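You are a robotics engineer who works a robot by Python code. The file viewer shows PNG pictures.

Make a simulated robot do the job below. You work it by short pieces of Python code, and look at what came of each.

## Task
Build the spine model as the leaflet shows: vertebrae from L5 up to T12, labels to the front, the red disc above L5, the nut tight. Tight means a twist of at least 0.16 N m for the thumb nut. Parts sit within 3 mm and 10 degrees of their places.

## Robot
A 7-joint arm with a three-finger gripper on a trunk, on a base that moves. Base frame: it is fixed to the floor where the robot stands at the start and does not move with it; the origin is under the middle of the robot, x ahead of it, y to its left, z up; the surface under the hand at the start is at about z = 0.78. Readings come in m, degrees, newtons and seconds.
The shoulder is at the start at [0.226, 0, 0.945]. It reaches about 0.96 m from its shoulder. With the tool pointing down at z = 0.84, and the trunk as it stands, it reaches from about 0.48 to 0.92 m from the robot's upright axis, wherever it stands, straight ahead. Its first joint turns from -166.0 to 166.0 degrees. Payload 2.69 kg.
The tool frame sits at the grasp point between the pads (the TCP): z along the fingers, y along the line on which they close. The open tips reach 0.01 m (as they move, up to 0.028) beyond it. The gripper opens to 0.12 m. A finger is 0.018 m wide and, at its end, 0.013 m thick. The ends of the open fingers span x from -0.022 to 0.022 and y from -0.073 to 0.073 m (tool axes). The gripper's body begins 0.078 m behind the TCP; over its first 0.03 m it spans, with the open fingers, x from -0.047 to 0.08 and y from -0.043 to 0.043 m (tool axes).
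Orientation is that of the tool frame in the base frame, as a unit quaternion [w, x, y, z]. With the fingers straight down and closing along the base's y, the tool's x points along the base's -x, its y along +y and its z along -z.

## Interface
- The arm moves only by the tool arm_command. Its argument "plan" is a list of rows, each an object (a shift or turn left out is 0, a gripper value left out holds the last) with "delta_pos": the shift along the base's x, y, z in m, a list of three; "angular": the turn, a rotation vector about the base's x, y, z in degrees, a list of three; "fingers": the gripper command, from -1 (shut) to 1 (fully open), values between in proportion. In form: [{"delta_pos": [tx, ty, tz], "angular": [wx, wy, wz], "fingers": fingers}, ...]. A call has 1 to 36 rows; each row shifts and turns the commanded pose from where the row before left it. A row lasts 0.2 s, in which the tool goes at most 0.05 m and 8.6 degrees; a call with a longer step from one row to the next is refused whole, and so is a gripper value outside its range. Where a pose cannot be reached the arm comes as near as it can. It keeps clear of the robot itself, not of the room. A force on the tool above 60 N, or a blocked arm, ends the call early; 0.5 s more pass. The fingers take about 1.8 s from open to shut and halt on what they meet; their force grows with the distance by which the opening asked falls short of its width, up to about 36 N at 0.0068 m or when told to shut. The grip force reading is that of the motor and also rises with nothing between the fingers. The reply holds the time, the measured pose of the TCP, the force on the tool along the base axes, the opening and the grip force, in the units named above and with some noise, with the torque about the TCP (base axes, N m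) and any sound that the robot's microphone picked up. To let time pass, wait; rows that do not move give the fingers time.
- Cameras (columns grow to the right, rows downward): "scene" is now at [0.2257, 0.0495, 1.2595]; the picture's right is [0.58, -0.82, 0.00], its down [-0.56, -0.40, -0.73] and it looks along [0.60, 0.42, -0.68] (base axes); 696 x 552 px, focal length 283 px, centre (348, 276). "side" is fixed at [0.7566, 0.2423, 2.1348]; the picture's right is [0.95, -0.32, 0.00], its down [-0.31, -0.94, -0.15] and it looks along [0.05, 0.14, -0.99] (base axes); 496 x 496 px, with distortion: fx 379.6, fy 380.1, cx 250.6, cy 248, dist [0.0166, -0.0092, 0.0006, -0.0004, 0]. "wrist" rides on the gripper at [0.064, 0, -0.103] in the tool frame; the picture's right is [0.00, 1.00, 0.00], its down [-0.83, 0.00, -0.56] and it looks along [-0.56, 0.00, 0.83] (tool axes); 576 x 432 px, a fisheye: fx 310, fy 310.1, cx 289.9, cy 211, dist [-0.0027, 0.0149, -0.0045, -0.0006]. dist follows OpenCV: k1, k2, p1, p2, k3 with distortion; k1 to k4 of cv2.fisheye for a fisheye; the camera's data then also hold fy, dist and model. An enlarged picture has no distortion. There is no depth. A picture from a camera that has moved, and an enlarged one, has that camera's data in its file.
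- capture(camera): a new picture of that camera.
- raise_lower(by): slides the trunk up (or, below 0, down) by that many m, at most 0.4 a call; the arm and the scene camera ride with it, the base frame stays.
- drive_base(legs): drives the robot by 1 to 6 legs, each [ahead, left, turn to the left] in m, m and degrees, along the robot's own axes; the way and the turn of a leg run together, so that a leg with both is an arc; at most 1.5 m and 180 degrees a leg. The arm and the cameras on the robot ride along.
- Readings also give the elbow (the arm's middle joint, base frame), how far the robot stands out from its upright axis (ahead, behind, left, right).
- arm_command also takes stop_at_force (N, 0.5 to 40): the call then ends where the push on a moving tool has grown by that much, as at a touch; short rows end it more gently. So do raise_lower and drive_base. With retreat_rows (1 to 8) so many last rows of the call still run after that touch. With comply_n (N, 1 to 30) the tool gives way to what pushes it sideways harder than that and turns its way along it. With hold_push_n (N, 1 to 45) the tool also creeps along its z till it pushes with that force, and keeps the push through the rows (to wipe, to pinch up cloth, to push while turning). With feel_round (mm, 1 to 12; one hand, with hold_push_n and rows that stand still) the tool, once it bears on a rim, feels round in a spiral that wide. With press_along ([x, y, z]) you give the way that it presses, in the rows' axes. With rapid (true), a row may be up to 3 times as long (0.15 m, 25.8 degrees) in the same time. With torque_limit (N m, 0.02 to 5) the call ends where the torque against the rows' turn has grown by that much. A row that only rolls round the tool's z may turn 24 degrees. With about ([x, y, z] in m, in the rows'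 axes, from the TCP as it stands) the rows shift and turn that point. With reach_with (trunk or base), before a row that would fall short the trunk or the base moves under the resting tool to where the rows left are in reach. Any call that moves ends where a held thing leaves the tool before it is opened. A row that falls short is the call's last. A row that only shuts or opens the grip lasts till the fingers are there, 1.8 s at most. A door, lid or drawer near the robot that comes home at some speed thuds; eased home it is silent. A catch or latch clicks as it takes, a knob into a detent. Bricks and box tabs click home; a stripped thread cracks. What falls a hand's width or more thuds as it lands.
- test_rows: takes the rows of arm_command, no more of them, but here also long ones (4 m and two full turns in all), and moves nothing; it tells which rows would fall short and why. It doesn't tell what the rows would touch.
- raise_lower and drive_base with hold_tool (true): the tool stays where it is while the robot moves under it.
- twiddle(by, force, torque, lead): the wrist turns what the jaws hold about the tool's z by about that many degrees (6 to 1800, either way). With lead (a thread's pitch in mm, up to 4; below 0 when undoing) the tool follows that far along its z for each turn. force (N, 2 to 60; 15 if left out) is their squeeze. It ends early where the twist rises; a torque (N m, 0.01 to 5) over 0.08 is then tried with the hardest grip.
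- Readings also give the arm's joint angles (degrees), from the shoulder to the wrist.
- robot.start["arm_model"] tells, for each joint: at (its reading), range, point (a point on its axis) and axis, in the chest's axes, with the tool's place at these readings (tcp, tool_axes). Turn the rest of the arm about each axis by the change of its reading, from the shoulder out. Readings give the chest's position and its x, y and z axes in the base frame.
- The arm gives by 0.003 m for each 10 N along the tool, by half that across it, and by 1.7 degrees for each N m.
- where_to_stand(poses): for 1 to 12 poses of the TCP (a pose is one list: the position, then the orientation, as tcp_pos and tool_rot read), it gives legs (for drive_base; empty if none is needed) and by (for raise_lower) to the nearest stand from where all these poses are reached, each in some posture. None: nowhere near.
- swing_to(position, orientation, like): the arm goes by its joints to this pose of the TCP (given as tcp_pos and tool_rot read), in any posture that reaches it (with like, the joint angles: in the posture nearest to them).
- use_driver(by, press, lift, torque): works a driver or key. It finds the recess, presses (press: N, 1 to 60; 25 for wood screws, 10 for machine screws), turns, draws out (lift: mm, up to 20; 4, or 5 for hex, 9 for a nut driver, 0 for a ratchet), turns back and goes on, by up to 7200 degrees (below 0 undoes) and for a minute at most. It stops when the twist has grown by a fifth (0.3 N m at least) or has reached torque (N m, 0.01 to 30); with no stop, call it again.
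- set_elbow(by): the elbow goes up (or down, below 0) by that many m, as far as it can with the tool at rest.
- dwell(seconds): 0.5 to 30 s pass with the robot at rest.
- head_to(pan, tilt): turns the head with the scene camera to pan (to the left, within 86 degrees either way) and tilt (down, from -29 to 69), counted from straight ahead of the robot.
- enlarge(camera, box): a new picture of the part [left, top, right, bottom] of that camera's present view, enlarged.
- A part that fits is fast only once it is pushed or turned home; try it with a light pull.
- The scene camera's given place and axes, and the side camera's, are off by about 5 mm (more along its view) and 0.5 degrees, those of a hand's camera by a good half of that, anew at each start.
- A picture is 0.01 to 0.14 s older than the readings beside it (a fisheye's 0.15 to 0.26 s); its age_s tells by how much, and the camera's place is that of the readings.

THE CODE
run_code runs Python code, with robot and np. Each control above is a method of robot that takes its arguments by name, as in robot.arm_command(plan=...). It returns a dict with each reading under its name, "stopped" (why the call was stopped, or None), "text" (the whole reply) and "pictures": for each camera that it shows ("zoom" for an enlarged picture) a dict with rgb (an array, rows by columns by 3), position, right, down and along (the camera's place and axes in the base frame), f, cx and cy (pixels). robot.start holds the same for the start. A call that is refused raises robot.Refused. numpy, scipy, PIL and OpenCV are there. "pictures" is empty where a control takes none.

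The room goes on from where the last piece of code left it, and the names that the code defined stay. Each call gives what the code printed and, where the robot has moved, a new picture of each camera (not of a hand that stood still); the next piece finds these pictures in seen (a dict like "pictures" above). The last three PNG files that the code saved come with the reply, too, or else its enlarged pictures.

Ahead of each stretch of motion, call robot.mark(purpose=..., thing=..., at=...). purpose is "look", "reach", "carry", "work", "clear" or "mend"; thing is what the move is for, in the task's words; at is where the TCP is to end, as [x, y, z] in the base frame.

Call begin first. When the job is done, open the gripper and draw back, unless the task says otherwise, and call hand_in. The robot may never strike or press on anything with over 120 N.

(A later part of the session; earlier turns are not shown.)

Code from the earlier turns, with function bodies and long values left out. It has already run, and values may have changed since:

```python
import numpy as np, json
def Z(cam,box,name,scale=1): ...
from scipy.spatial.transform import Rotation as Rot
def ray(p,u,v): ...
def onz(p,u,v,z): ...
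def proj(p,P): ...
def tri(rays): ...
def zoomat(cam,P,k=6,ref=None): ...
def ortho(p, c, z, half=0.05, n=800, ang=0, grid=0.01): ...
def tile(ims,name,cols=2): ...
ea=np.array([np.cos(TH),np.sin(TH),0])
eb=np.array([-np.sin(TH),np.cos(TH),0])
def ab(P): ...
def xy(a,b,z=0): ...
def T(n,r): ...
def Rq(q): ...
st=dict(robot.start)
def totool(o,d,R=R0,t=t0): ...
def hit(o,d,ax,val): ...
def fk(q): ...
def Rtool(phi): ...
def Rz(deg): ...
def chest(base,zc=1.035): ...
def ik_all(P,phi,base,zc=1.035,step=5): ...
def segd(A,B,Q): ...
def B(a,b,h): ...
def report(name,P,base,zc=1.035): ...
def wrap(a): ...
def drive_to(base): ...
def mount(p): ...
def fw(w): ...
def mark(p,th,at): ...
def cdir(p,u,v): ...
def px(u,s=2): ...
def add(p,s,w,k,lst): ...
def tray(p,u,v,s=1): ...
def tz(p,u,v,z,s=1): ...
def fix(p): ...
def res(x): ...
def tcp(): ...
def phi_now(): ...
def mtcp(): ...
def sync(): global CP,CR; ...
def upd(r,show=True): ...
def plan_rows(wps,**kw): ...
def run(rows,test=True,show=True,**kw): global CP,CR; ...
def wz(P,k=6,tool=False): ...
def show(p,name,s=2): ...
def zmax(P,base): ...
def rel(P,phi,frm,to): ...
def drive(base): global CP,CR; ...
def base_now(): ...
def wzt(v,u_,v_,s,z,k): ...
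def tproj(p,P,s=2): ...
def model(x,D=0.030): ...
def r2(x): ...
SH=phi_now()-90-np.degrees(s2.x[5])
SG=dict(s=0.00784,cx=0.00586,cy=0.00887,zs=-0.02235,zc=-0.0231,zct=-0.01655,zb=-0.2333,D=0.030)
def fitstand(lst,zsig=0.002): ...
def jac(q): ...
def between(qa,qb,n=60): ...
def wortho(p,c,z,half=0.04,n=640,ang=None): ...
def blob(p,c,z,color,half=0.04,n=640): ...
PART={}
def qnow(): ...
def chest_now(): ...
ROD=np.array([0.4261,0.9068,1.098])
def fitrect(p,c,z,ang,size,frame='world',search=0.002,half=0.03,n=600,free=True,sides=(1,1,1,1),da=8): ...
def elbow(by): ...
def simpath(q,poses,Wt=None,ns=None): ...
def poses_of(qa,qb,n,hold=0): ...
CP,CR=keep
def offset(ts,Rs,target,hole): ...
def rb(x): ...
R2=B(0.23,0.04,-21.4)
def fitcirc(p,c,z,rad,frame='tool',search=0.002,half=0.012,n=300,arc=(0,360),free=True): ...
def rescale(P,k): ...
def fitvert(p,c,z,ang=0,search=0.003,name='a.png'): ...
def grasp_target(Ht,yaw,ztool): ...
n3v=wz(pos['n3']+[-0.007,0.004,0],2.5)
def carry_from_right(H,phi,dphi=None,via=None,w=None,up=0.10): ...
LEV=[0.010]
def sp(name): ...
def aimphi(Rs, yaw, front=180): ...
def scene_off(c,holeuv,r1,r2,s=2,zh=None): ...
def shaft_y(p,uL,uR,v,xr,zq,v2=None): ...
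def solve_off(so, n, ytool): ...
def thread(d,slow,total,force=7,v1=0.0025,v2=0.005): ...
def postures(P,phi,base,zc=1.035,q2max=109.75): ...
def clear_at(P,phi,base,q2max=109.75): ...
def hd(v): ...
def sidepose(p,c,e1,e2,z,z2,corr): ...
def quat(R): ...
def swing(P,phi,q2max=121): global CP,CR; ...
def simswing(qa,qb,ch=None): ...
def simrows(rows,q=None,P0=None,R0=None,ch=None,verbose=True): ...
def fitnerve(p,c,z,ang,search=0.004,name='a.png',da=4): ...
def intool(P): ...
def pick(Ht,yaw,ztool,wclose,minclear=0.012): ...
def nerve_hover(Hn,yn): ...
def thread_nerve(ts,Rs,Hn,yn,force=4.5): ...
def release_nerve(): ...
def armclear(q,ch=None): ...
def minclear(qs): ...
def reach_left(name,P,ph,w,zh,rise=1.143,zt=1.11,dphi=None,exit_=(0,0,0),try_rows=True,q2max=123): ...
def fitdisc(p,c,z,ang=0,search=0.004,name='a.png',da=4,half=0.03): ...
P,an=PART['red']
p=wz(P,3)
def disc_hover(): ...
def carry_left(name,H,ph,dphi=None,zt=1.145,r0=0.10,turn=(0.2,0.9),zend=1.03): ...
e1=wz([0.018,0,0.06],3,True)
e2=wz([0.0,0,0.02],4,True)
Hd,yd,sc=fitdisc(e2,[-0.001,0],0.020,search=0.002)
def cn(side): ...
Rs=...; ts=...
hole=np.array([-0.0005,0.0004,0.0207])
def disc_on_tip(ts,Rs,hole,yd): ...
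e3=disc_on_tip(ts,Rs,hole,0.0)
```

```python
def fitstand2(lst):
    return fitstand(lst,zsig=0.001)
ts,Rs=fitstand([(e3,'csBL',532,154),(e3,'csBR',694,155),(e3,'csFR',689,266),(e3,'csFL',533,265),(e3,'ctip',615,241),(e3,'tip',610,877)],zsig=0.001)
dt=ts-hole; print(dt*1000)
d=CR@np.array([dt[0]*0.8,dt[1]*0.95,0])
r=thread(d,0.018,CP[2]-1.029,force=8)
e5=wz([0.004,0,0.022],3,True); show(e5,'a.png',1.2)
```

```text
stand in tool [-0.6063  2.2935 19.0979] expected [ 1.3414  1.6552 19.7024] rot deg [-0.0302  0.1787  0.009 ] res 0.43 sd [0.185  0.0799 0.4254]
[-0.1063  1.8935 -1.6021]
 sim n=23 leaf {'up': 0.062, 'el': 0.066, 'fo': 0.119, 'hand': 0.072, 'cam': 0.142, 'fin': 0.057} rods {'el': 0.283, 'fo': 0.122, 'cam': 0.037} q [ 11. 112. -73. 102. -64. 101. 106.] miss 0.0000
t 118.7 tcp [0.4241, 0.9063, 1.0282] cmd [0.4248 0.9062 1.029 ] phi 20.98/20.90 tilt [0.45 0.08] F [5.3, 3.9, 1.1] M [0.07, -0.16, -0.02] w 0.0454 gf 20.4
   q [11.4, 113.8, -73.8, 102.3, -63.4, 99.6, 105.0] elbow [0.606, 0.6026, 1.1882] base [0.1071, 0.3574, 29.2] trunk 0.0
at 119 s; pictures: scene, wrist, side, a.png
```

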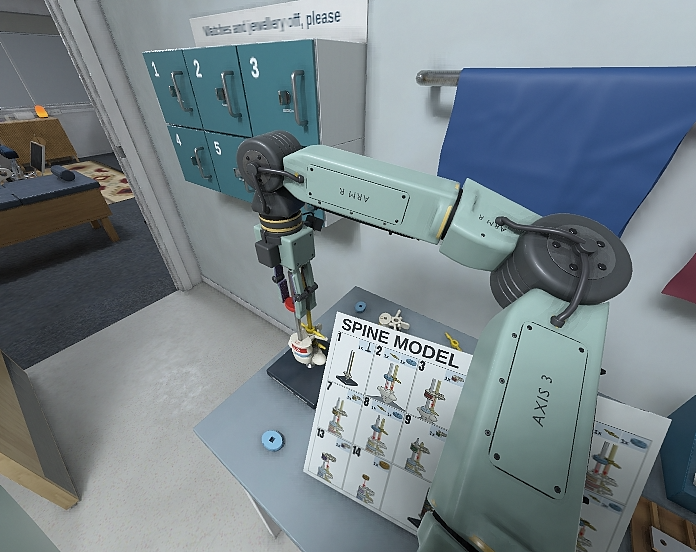

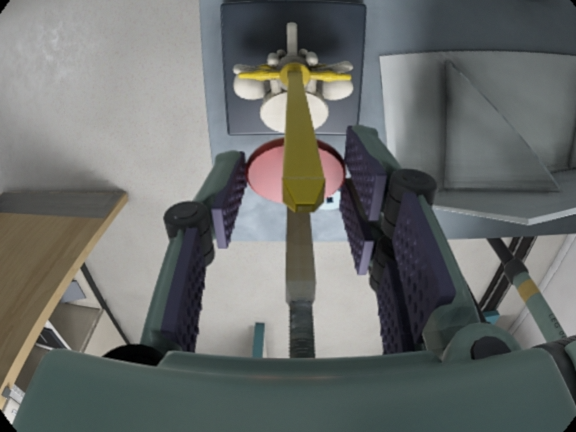

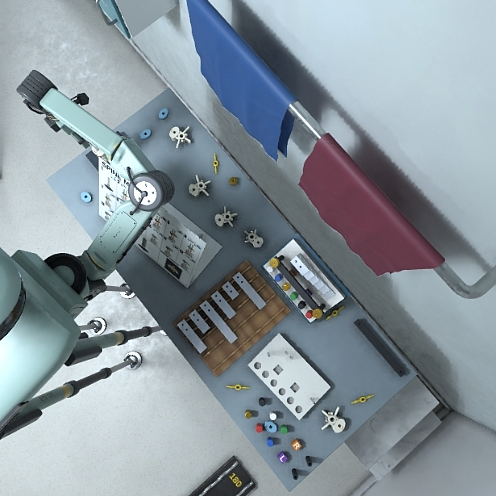

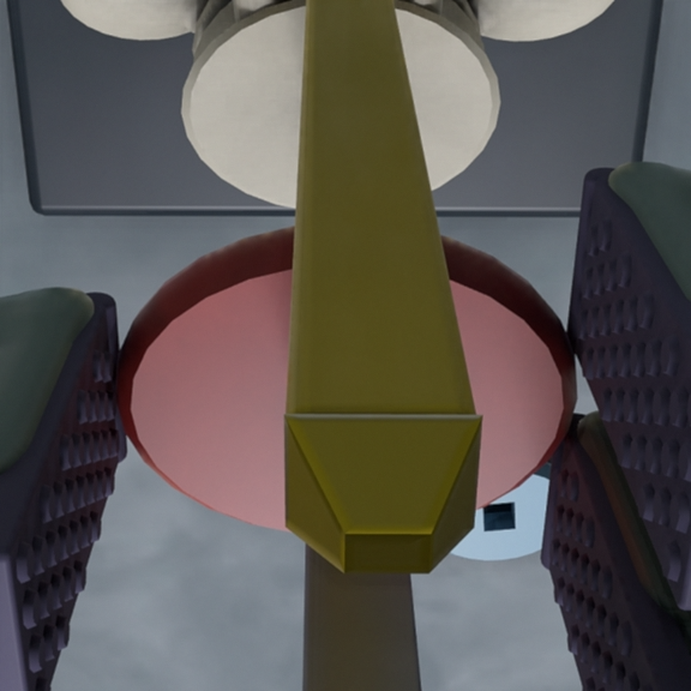

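```python
def release(name,w):
    mark('clear',name,CP+[0,0,0.115])
    return run([{'fingers':fw(w)},{},{}],test=False)
release('red disc',0.056)
c11=zoomat('scene',ROD+[0,0,-0.19],6); show(c11,'b.png',1.2)
P,an=PART['L4']
run(plan_rows([[CP[0],CP[1],1.145]],vmax=0.03))
mark('reach','vertebra L4',[P[0],P[1],0.82])
drive(R2)
rows=plan_rows([[0.86,0.0,1.03],[P[0],P[1],0.868]],phi=an,w=0.066,round_=0.15); qs=simrows(rows)
run(rows)
p=wz(P+[0,0,0],2.5); show(p,'c.png',1.2)
Ht,yaw=fitvert(p,intool(P),CP[2]-0.8044,search=0.005)
```

```text
t 120.5 tcp [0.4244, 0.9063, 1.0281] cmd [0.4248 0.9062 1.029 ] phi 20.98/20.90 tilt [0.45 0.08] F [0.3, -0.6, 0.6] M [0.01, -0.02, -0.02] w 0.0555 gf 0.1
   q [11.4, 113.8, -73.9, 102.3, -63.4, 99.5, 104.9] elbow [0.606, 0.6026, 1.1882] base [0.107, 0.3574, 29.2] trunk 0.001
    {'mean force': [-0.02, -0.08, -0.01]}
t 121.9 tcp [0.4247, 0.9089, 1.1461] cmd [0.4248 0.9062 1.145 ] phi 20.98/20.90 tilt [-0.11 -0.02] F [0.4, -0.7, 0.4] M [0.01, 0.03, -0.02] w 0.0555 gf 0.0
   q [7.9, 122.7, -68.3, 86.8, -56.3, 109.9, 99.8] elbow [0.5678, 0.6087, 1.2415] base [0.107, 0.3574, 29.2] trunk 0.001
t 124.6 tcp [0.7477, 0.4425, 1.1463] cmd [0.7477 0.4425 1.1463] phi -8.95/-8.95 tilt [0.01 0.11] F [1.0, 0.2, 0.0] M [0.0, 0.04, -0.03] w 0.0555 gf 0.0
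   q [7.9, 122.7, -68.3, 86.9, -56.3, 109.9, 99.8] elbow [0.7258, 0.1087, 1.2408] base [0.1973, 0.1222, -0.5] trunk 0.001
 sim n=24 leaf {'up': 0.32, 'el': 0.331, 'fo': 0.291, 'hand': 0.141, 'cam': 0.234, 'fin': 0.051} rods {'el': 0.806, 'fo': 0.588, 'cam': 0.607} q [ 76.  98. -89.  82. -83.  92.  64.] miss 0.0000
t 129.7 tcp [0.9047, -0.2186, 0.8656] cmd [ 0.9039 -0.2171  0.868 ] phi -57.74/-57.99 tilt [-0.07 -0.36] F [0.1, 0.5, 1.0] M [0.01, -0.02, 0.03] w 0.0656 gf 0.1
   q [76.1, 96.0, -87.1, 82.3, -84.7, 93.7, 63.7] elbow [0.5413, -0.2221, 1.0751] base [0.1973, 0.1219, -0.5] trunk 0.001
hole [-2.5087  1.3914 63.2525] yaw 0.60 (square 0.67) side 9.21 canal r 7.00 k 0.9979
at 130 s; pictures: scene, wrist, side, b.png, c.png, a.png
```

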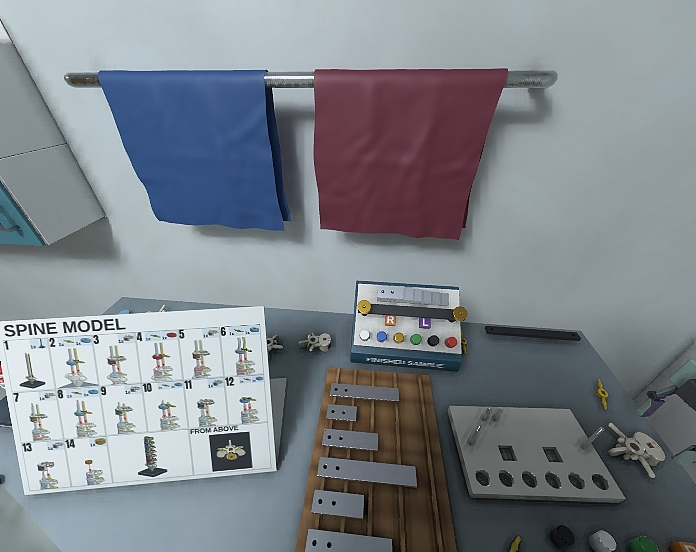

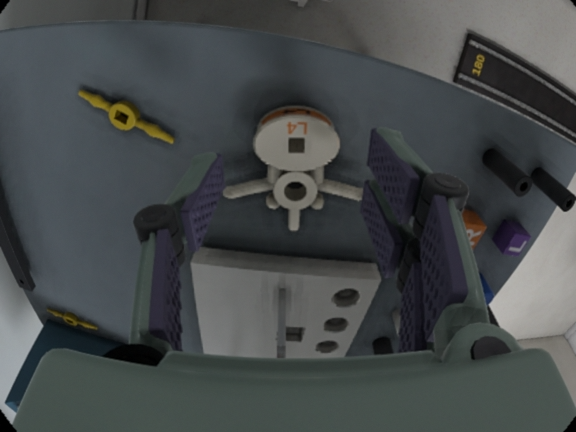

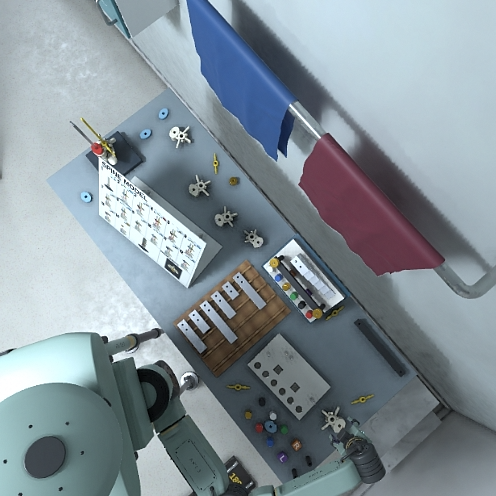

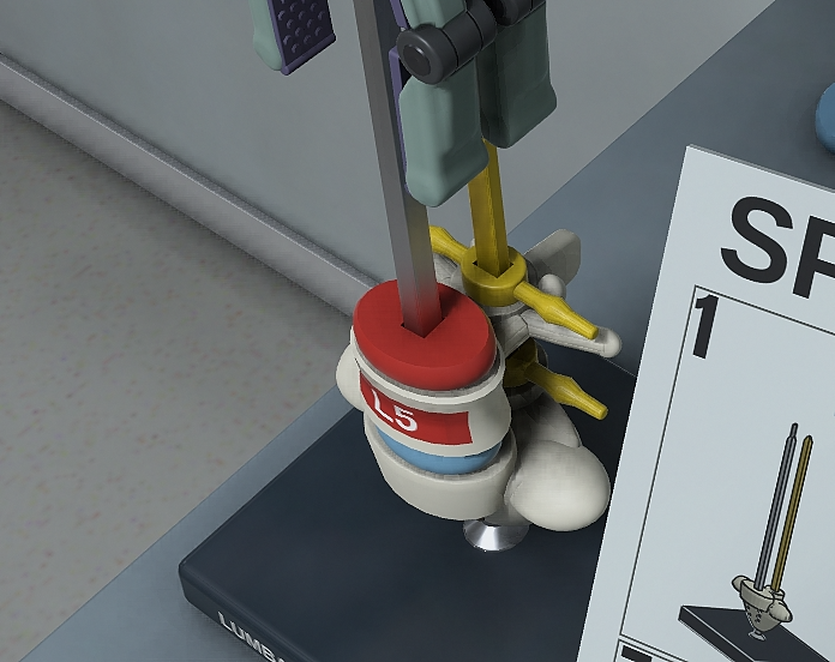

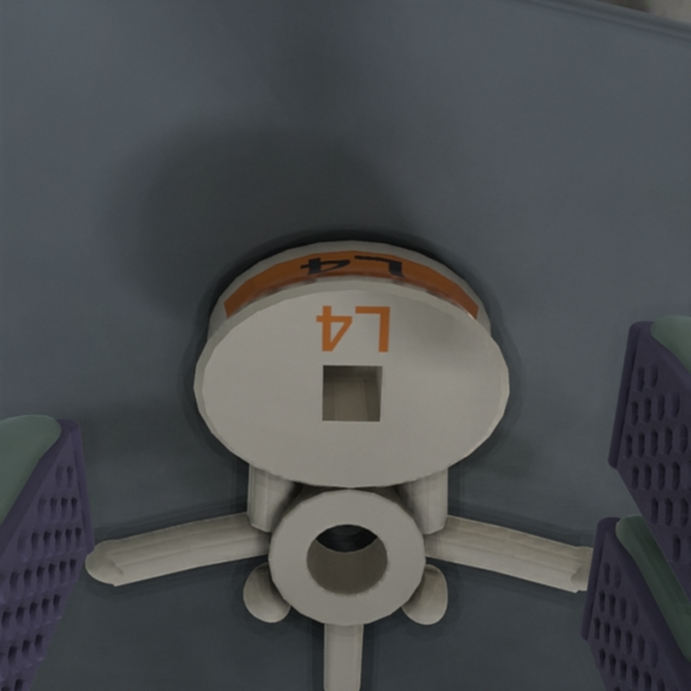

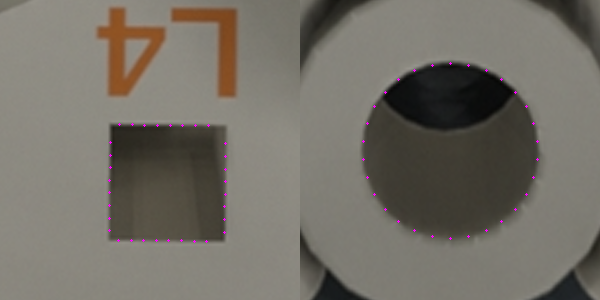

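```python
p=wz(PART['n5'][0],5); Pn5,an5,sc,im=fitrect(p,PART['n5'][0],0.789,PART['n5'][1],(0.0102,0.0072),search=0.005,da=0); print(Pn5,an5,sc)
pick(Ht,yaw,0.0138,0.0432)
assert 0.046<st['width']<0.052
def vert_hover():
    H=ROD+Rz(SH)@np.array([0.019,0,0]); H[2]=1.153; return H
mark('carry','vertebra L4',[ROD[0],ROD[1],1.03])
carry_from_right(vert_hover(),SH+180,dphi=230,via=[0.86,0.02,1.11])
g2=wz([0.018,0,0.075],3,True); show(g2,'b.png')
g1=wz([-0.012,0,0.014],3,True); Hh,yawh=fitvert(g1,[-0.001,0.0004],0.0145)
```

```text
[ 1.0087 -0.17    0.789 ] 6.482614786264707e-06 0.9999929804282187
 sim n=9 leaf {'up': 0.323, 'el': 0.594, 'fo': 0.635, 'hand': 0.633, 'cam': 0.736, 'fin': 0.634} rods {'el': 1.079, 'fo': 1.126, 'cam': 1.265} q [ 77.  94. -92.  84. -86.  88.  65.] miss 0.0000
t 132.1 tcp [0.902, -0.2173, 0.8172] cmd [ 0.9019 -0.2166  0.8185] phi -58.57/-58.60 tilt [-0.11 -0.2 ] F [0.1, -0.7, 0.3] M [0.01, 0.0, -0.01] w 0.0486 gf 20.9
   q [76.9, 92.0, -89.4, 84.1, -88.4, 90.9, 65.4] elbow [0.54, -0.2249, 1.049] base [0.1973, 0.1219, -0.5] trunk 0.001
    {'mean force': [-0.15, -0.11, -0.21]}
 sim n=37 leaf {'up': 0.316, 'el': 0.319, 'fo': 0.295, 'hand': 0.155, 'cam': 0.204, 'fin': 0.068} rods {'el': 0.8, 'fo': 0.607, 'cam': 0.538} q [  7. 119. -64.  85. -60. 115. -81.] miss 0.0000
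37
t 139.7 tcp [0.7677, 0.4293, 1.1526] cmd [0.7666 0.4292 1.1528] phi 170.48/170.24 tilt [-0.12 -0.1 ] F [0.7, -0.1, -0.3] M [-0.05, 0.0, -0.01] w 0.0486 gf 21.1
   q [7.0, 118.1, -64.0, 84.6, -61.3, 115.5, -80.2] elbow [0.7394, 0.113, 1.218] base [0.1973, 0.1219, -0.5] trunk 0.001
t 140.3 tcp [0.7666, 0.4303, 1.1524] cmd [0.7662 0.4309 1.153 ] phi 171.17/171.09 tilt [-0.01 -0.11] F [0.8, 0.1, 0.4] M [0.01, 0.04, -0.01] w 0.0486 gf 21.4
   q [6.6, 118.0, -64.1, 84.5, -61.4, 115.5, -80.6] elbow [0.7387, 0.1112, 1.2197] base [0.1973, 0.1219, -0.5] trunk 0.001
t 143.0 tcp [0.4476, 0.9082, 1.1532] cmd [0.4476 0.9082 1.1532] phi -159.27/-159.27 tilt [0. 0.] F [-0.7, 0.4, -0.6] M [-0.02, -0.01, -0.01] w 0.0486 gf 21.3
   q [6.7, 118.0, -64.0, 84.6, -61.4, 115.5, -80.6] elbow [0.5822, 0.6181, 1.2191] base [0.1099, 0.3611, 29.2] trunk 0.0
hole [-1.5257  0.4685 14.0051] yaw 0.53 (square 0.00) side 9.24 canal r 7.07 k 0.9958
at 143 s; pictures: scene, wrist, side, b.png, a.png
```

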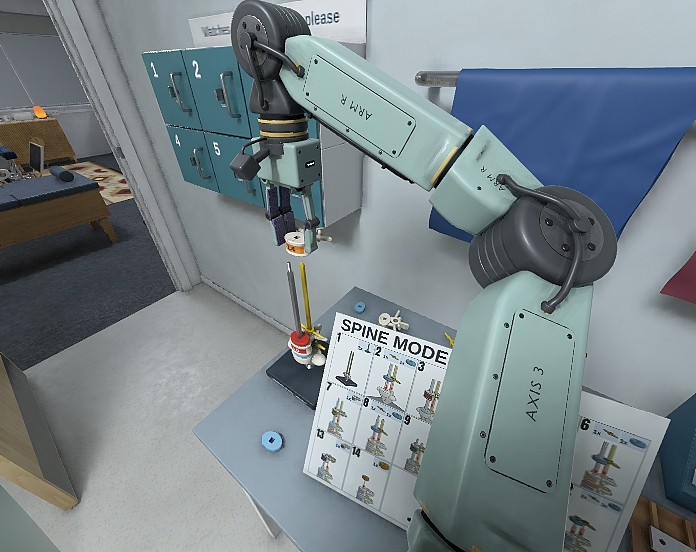

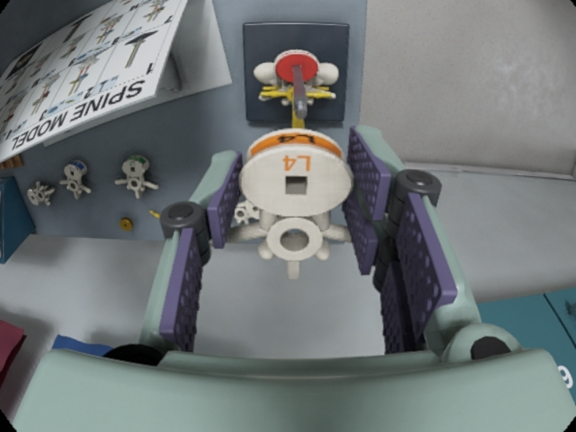

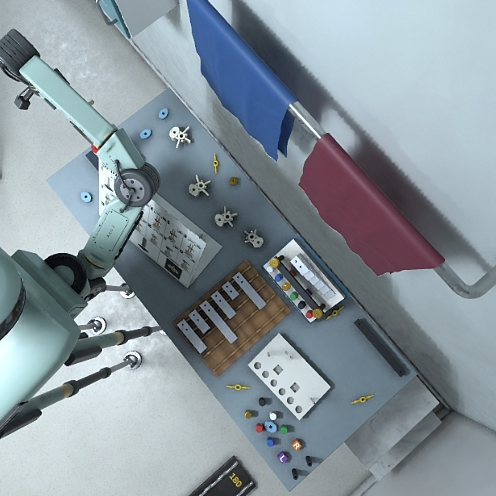

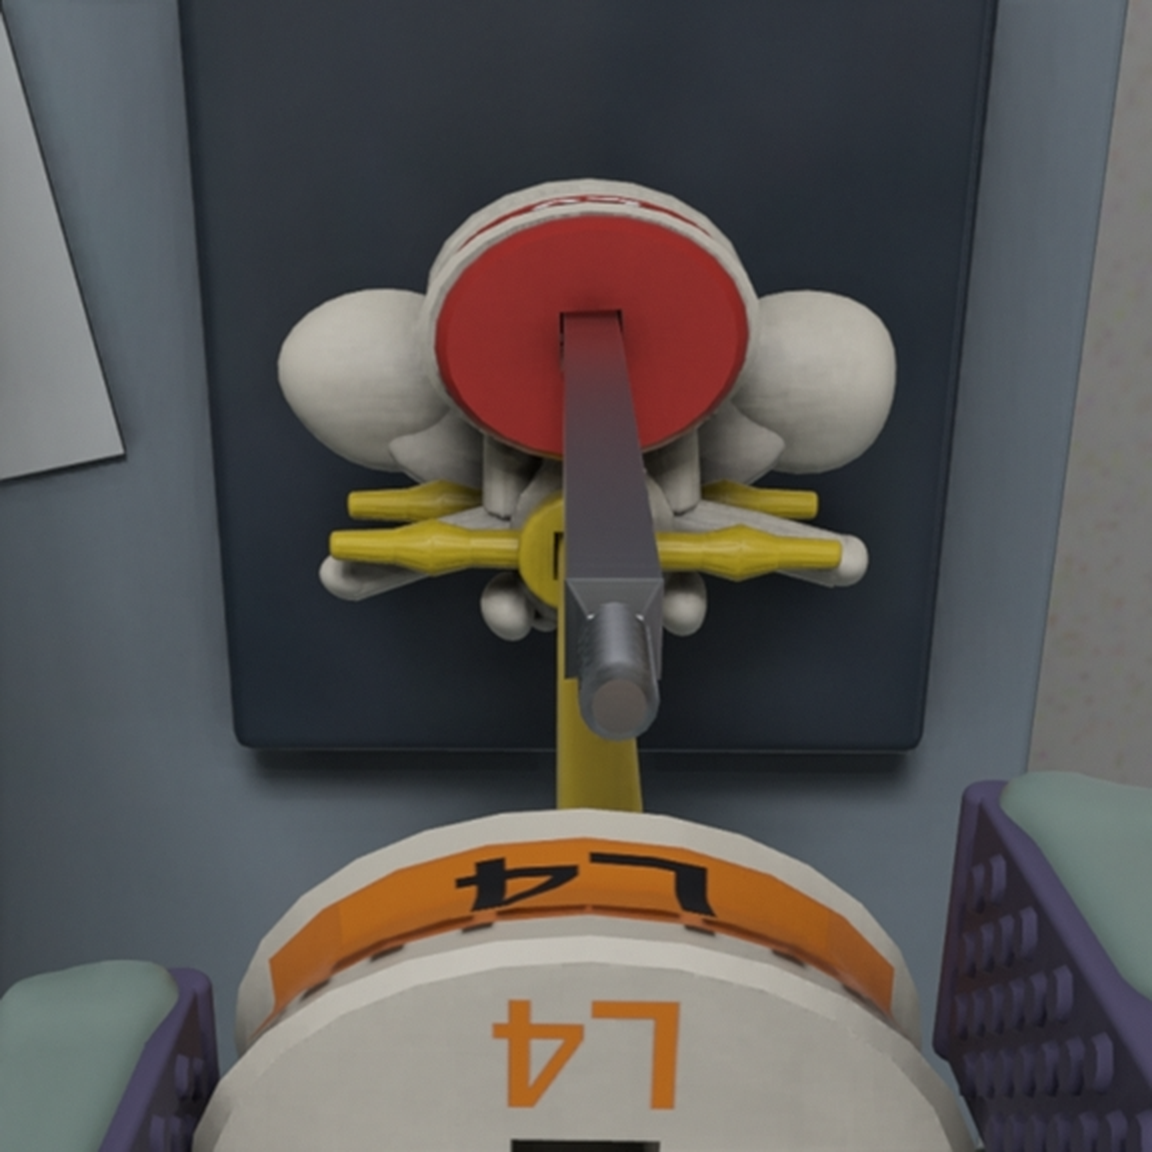

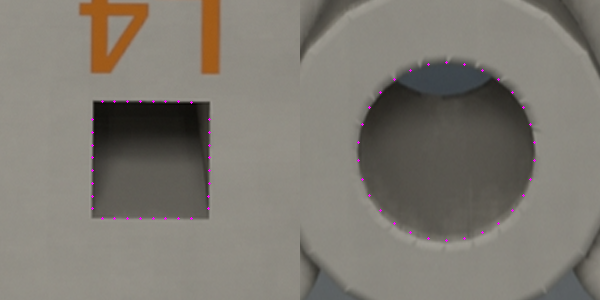

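```python
LEV[0]=0.0345+0.010
ts,Rs=fitstand([(g2,'rsFR',565,578),(g2,'rsFL',664,579),(g2,'rsBR',565,678),(g2,'rsBL',661,679),(g2,'tip',619,703),(g2,'rtFR',565,316),(g2,'rtFL',617,316)],zsig=0.001)
def vert_over_tip(ts,Rs,hole,yaw,thick=0.0245):
    hb=hole+[0,0,thick]; dW=offset(ts,Rs,'tip',hb); ph=aimphi(Rs,yaw); tgt=CP+dW; print(dW*1000,ph)
    run(plan_rows([tgt+[0,0,0.011],tgt+[0,0,0.003]],phi=ph,vmax=0.008,round_=0.008),test=False)
    g3=wz([0.004,0,0.10],4,True); show(g3,'a.png')
    c=zoomat('scene',ROD+[0,0,0.0],6); show(c,'b.png',2); return g3,c
hole=Hh.copy()
g3,c11=vert_over_tip(ts,Rs,hole,yawh)
```

```text
stand in tool [18.4158  3.4293 54.8331] expected [20.6033  6.3018 55.2   ] rot deg [-0.3421 -0.3101  0.0285] res 0.46 sd [0.2437 0.0684 0.8746]
[-19.7441  -4.4223 -16.2372] -158.54467892916017
t 144.2 tcp [0.4272, 0.9033, 1.1406] cmd [0.4279 0.9038 1.14  ] phi -158.68/-158.54 tilt [-0.11 -0.02] F [-0.9, 0.4, -0.8] M [-0.01, -0.01, -0.01] w 0.0486 gf 21.3
   q [6.7, 117.4, -63.8, 88.5, -60.4, 113.9, -77.5] elbow [0.582, 0.6187, 1.2146] base [0.1097, 0.3615, 29.2] trunk 0.0
at 144 s; pictures: scene, wrist, side, a.png, b.png
```

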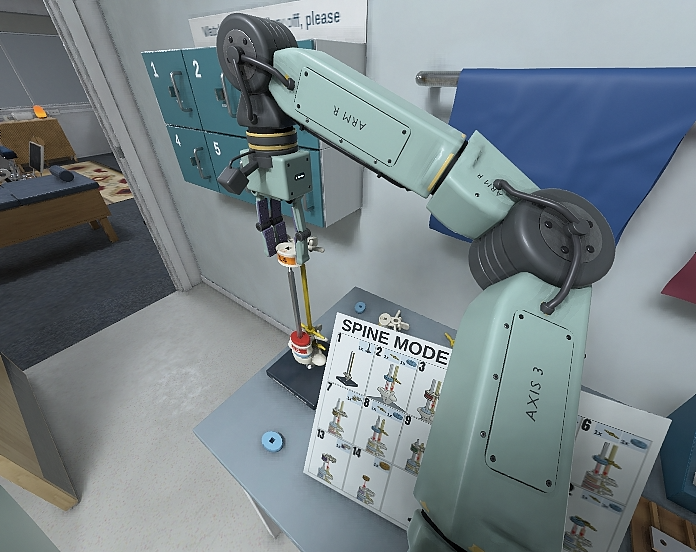

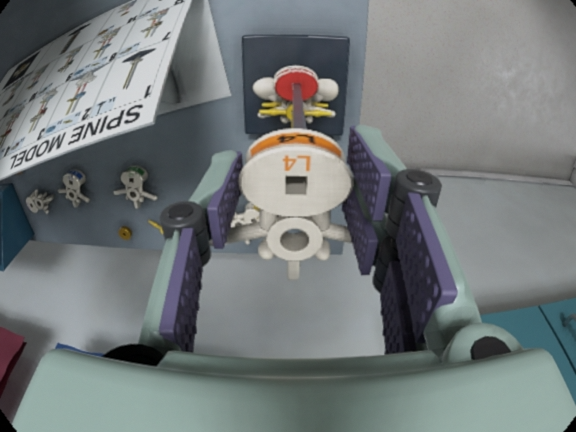

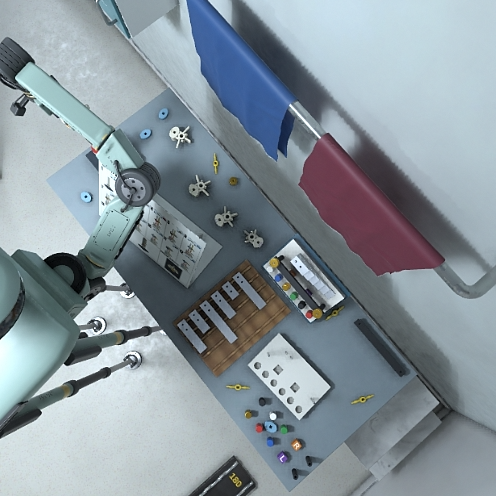

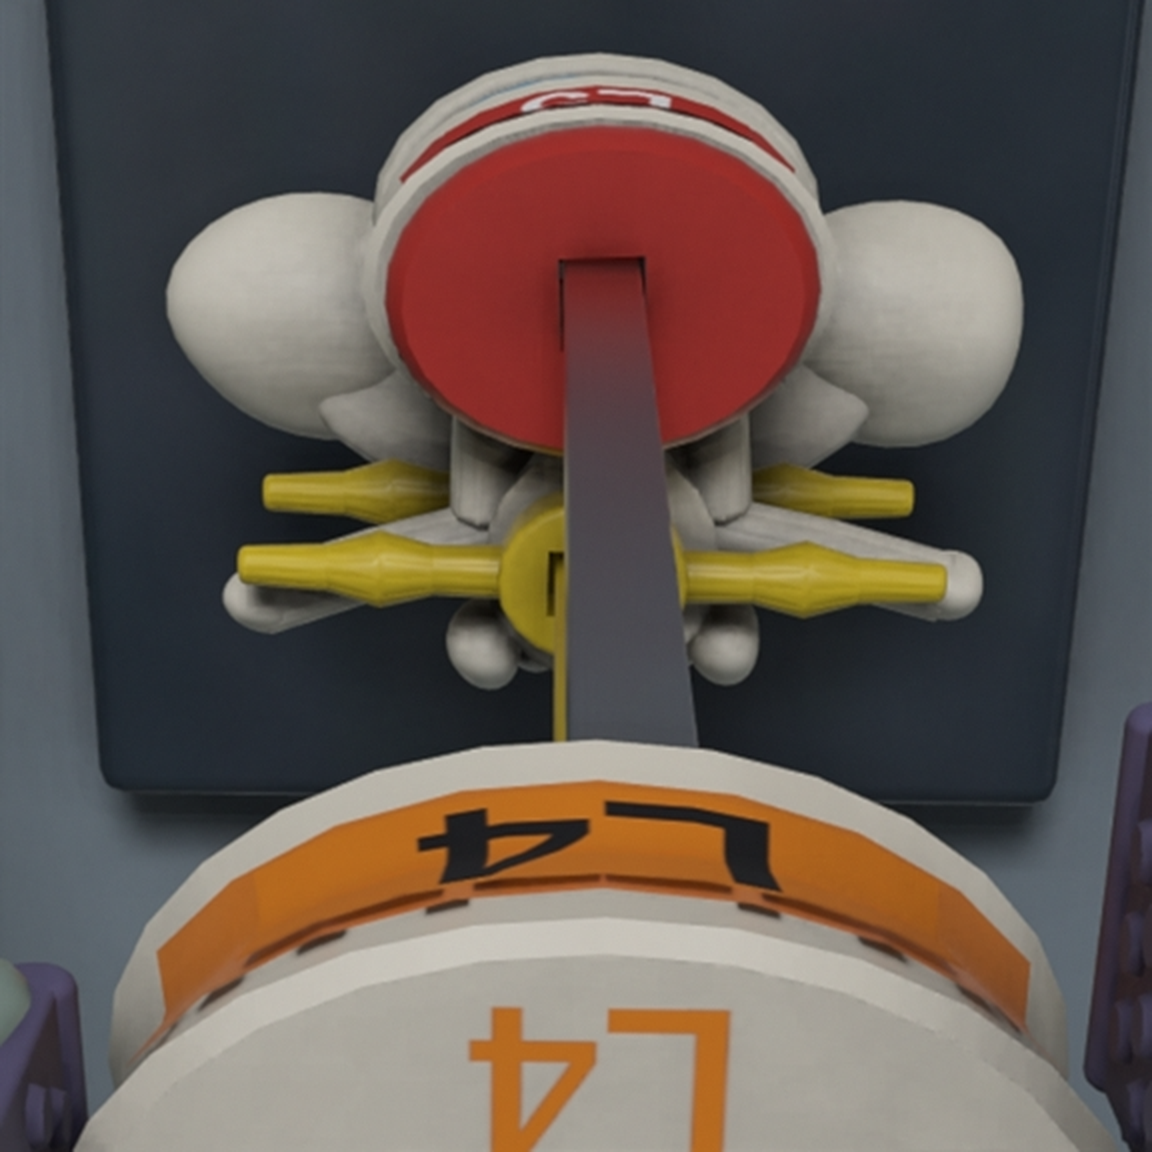

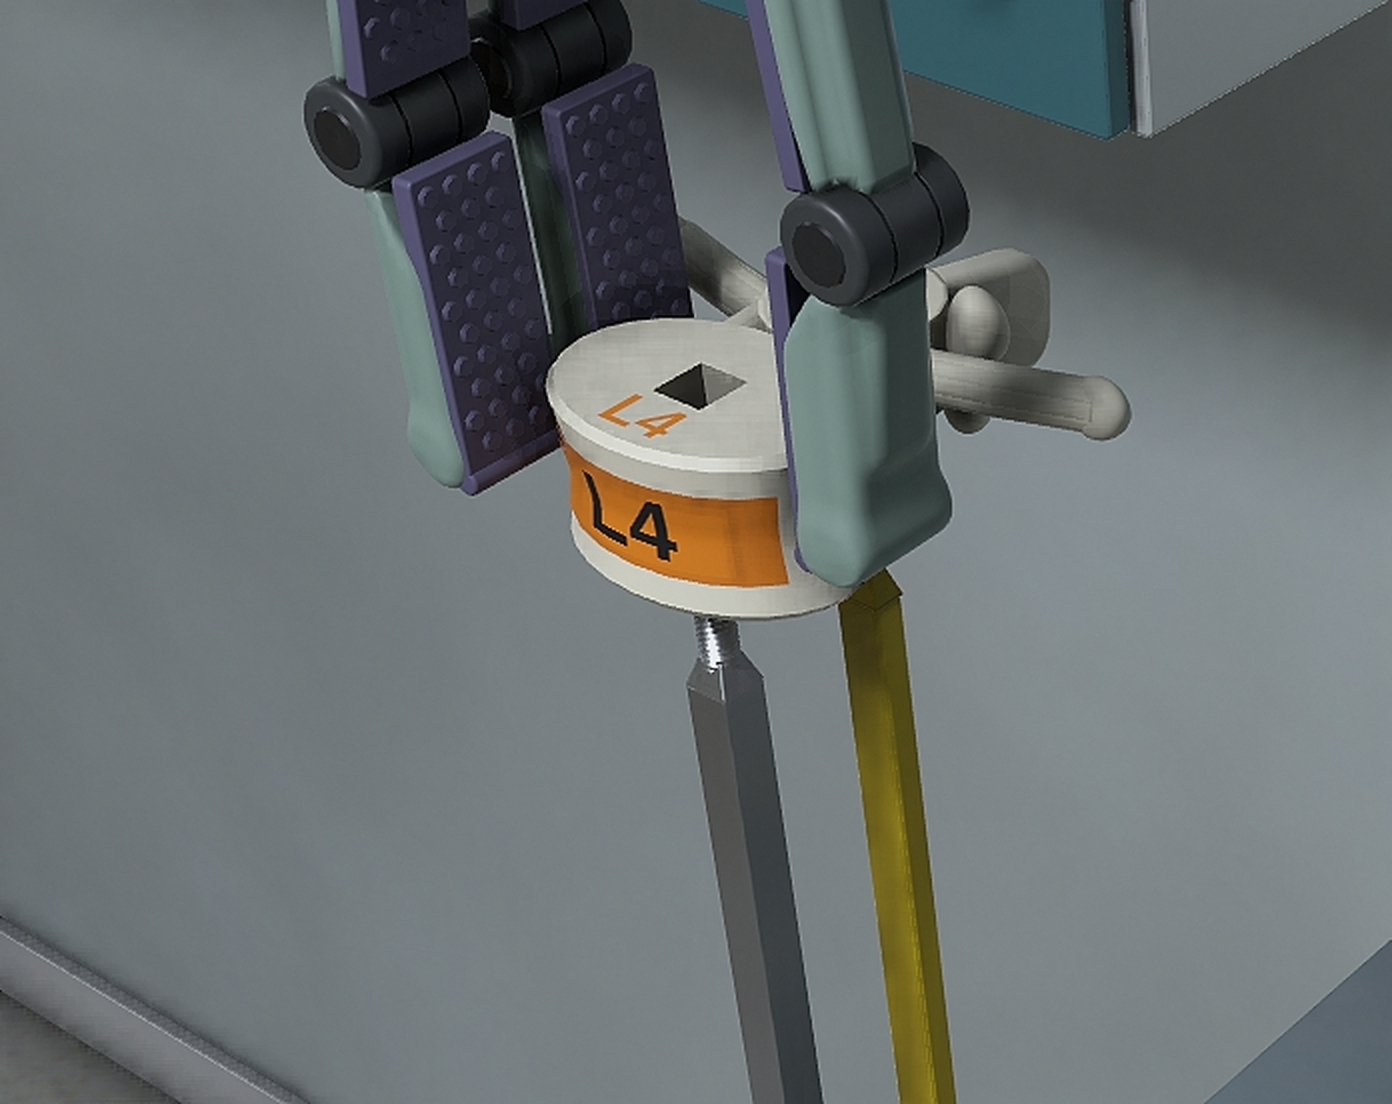

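```python
def vert_corr(g3,c,holeuv,r1,r2,top,bot,hole):
    so,n=scene_off(c,holeuv,r1,r2)
    m1,w_=shaft_y(g3,*top,-0.0005,0); m0,w0=shaft_y(g3,*bot,-0.0005,0)
    yr=m1[1]+(m1[1]-m0[1])/(m1[2]-m0[2])*(0.04-m1[2]); d=solve_off(so,n,yr-hole[1]); print('width',w_*1000,w0*1000,'shift in tool',CR.T@d*1000); return d
d=vert_corr(g3,c11,(701,385),(725.5,682),(787,1104),(567,697,742),(565,641,265),hole)
assert np.linalg.norm(d)<0.004
r=thread(d,0.03,CP[2]-1.029,force=8)
g4=wz([-0.008,0,0.014],2.5,True); show(g4,'a.png',1.2)
```

```text
width 8.062490610617289 8.019029554804339 shift in tool [0.8487 2.8714 0.    ]
 sim n=30 leaf {'up': 0.062, 'el': 0.066, 'fo': 0.119, 'hand': 0.072, 'cam': 0.139, 'fin': 0.057} rods {'el': 0.269, 'fo': 0.124, 'cam': 0.061} q [ 11. 112. -72. 102. -64. 101. -75.] miss 0.0000
t 150.6 tcp [0.426, 0.9054, 1.0293] cmd [0.426  0.9061 1.029 ] phi -158.68/-158.54 tilt [-0.11 -0.02] F [0.7, -2.2, 0.4] M [-0.05, 0.01, 0.05] w 0.0486 gf 20.6
   q [9.7, 108.6, -70.2, 102.1, -66.8, 104.4, -73.6] elbow [0.6124, 0.6136, 1.1627] base [0.1097, 0.3614, 29.2] trunk 0.0
at 151 s; pictures: scene, wrist, side, a.png
```

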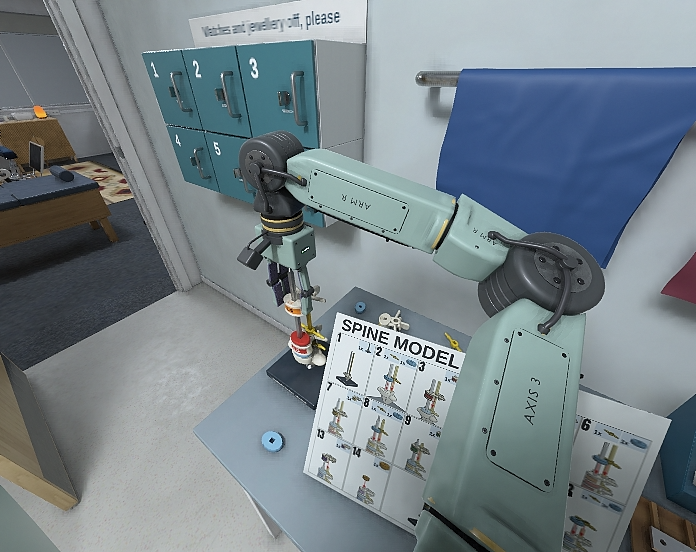

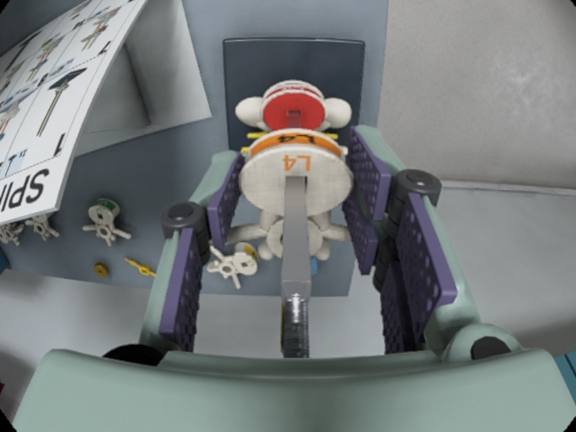

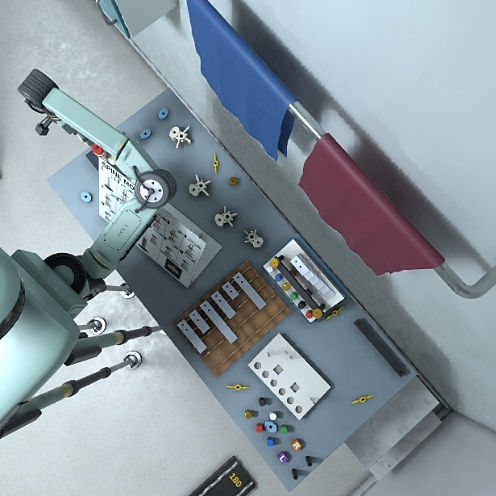

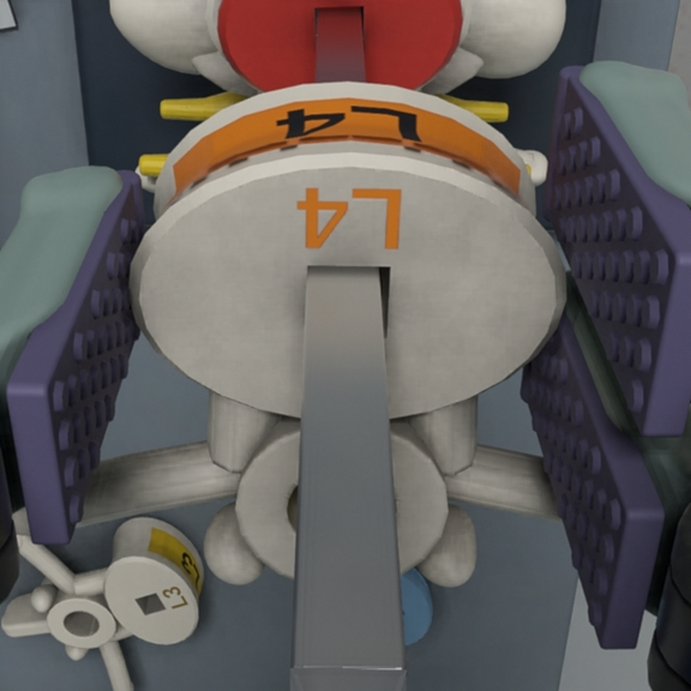

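```python
release('vertebra L4',0.057)
c11=zoomat('scene',ROD+[0,0,-0.17],5); show(c11,'b.png',1.2)
f3=fix(n3v); s_=1.5
def W3(u,v,z): return onz(f3,px(u,s_),px(v,s_),z)
hub=W3(505,457,0.789); e_a=W3(308,275,0.7845); e_b=W3(690,579,0.7845); print(hub,ab(hub),hd(e_a-e_b),np.linalg.norm(e_a-e_b))
b_a=W3(147,305,0.780); b_b=W3(774,720,0.780); print(ab(b_a),ab(b_b),hd(b_a-b_b))
u=(b_a-b_b)/np.linalg.norm(b_a-b_b); print('gap hub middle to plinth',np.cross(u,hub-b_b)[2])
print('bar corner',ab(W3(550,123,0.780)),ab(W3(502,136,0.790)))
```

```text
t 151.6 tcp [0.4256, 0.9071, 1.0296] cmd [0.426  0.9061 1.029 ] phi -158.68/-158.54 tilt [-0.11 -0.02] F [0.4, 0.2, -0.9] M [0.02, -0.02, 0.0] w 0.0563 gf 0.0
   q [9.6, 108.7, -70.2, 102.1, -66.8, 104.3, -73.5] elbow [0.6109, 0.6174, 1.1628] base [0.1097, 0.3615, 29.2] trunk 0.0
    {'mean force': [0.29, -0.74, 0.35]}
[1.021  0.1267 0.789 ] [ 0.9968 -0.2546  0.789 ] 16.8752689001524 0.07805837377895042
[ 1.052 -0.224  0.78 ] [ 0.9175 -0.2236  0.78  ] 21.226771254788154
gap hub middle to plinth -0.030731474221302534
bar corner [ 1.0258 -0.3092  0.78  ] [ 1.0262 -0.3089  0.79  ]
at 152 s; pictures: scene, wrist, side, b.png
```

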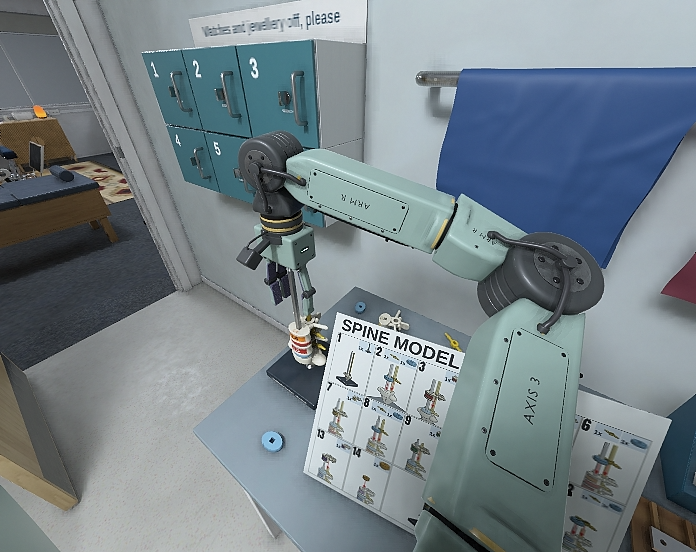

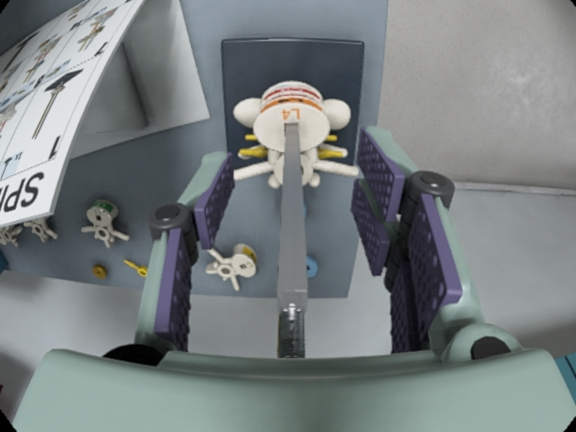

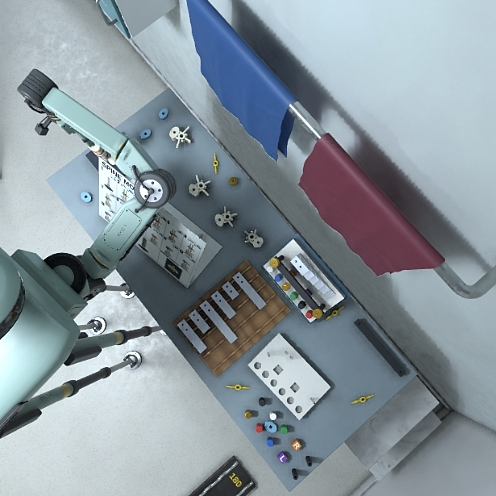

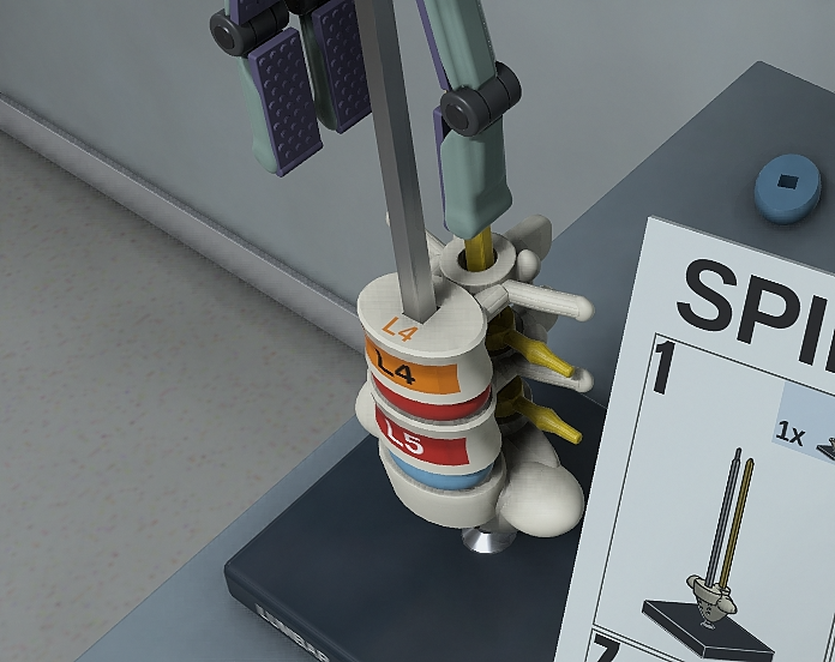

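```python
def Rlean(phi,th): return Rtool(phi)@Rot.from_euler('x',-th,degrees=True).as_matrix()
hub3=np.array([1.021,0.1267,0.7845]); ph3=198.5; th3=9
run(plan_rows([[CP[0],CP[1],1.145]],vmax=0.03))
mark('reach','nerve',[hub3[0],hub3[1],0.812])
drive(R2)
R3=Rlean(ph3,th3); Hh3=hub3-R3[:,2]*0.078-eb*0.004
rows=plan_rows([hub3-R3[:,2]*0.30-eb*0.01-ea*0.03,Hh3],phi=ph3,R_end=R3,w=0.0235,round_=0.08,turn=(0,0.7)); qs=simrows(rows)
Ps=CP+np.cumsum([r_['delta_pos'] for r_ in rows],0); print(np.array([ab(x) for x in Ps[::2]]))
print(robot.test_rows(plan=rows)['text'])
```

```text
t 153.1 tcp [0.4282, 0.9073, 1.1435] cmd [0.426  0.9061 1.145 ] phi -158.44/-158.54 tilt [ 0.02 -0.11] F [0.1, 0.0, -0.3] M [-0.02, 0.03, -0.04] w 0.0563 gf 0.2
   q [6.1, 117.5, -63.9, 87.6, -60.6, 114.2, -77.8] elbow [0.5765, 0.6234, 1.2179] base [0.1097, 0.3615, 29.2] trunk 0.0
t 155.7 tcp [0.7445, 0.4499, 1.1432] cmd [0.7445 0.4499 1.1432] phi 172.55/172.55 tilt [-0.11  0.01] F [-0.3, 0.0, -0.6] M [-0.03, 0.01, 0.05] w 0.0563 gf 0.1
   q [6.1, 117.5, -63.9, 87.7, -60.7, 114.1, -77.8] elbow [0.7403, 0.1311, 1.2147] base [0.2021, 0.1248, 0.2] trunk 0.0
 sim n=22 leaf {'up': 0.308, 'el': 0.304, 'fo': 0.277, 'hand': 0.136, 'cam': 0.193, 'fin': 0.044} rods {'el': 0.786, 'fo': 0.578, 'cam': 0.511} q [  42.   92.  -83.   74.  -82.   95. -165.] miss 0.0000
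[[ 0.8582  0.1433  1.1427]
 [ 0.8655  0.1122  1.1384]
 [ 0.88    0.05    1.13  ]
 [ 0.8976 -0.0253  1.1197]
 [ 0.9152 -0.1006  1.1095]
 [ 0.9328 -0.176   1.0992]
 [ 0.9506 -0.2511  1.0878]
 [ 0.97   -0.2985  1.0357]
 [ 0.982  -0.2889  0.9595]
 [ 0.9911 -0.2773  0.8969]
 [ 0.9957 -0.2715  0.8655]]
every row is in reach
at 156 s; pictures: scene, wrist, side
```

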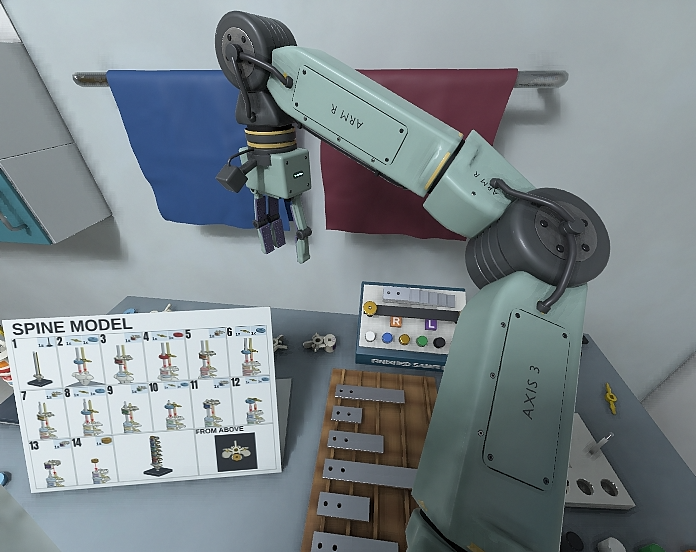

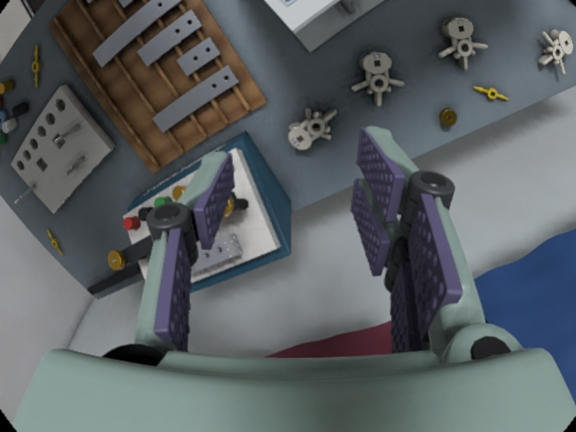

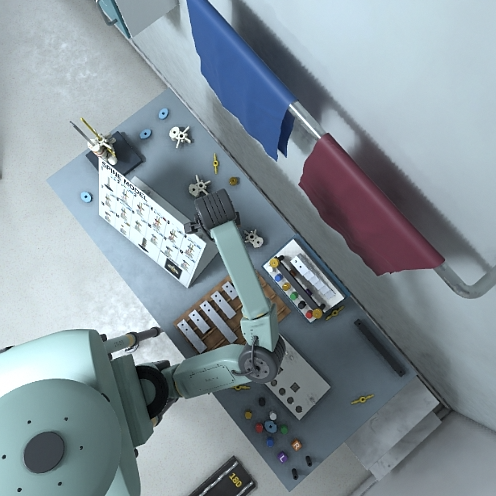

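```python
run(rows)
p=wz(hub3,2.2); show(p,'a.png'); p3a=p
c12=zoomat('scene',hub3+[0,0,0.07],5); show(c12,'b.png',2)
```

```text
t 160.6 tcp [1.0261, 0.1107, 0.8613] cmd [1.0263 0.1114 0.8615] phi -161.39/-161.50 tilt [-3.11  8.4 ] F [-0.1, 0.5, 0.6] M [-0.03, 0.01, -0.01] w 0.0236 gf 0.0
   q [41.8, 90.5, -82.0, 74.3, -82.9, 95.9, -165.0] elbow [0.7194, -0.0855, 1.0444] base [0.2022, 0.1245, 0.2] trunk 0.0
at 161 s; pictures: scene, wrist, side, a.png, b.png
```

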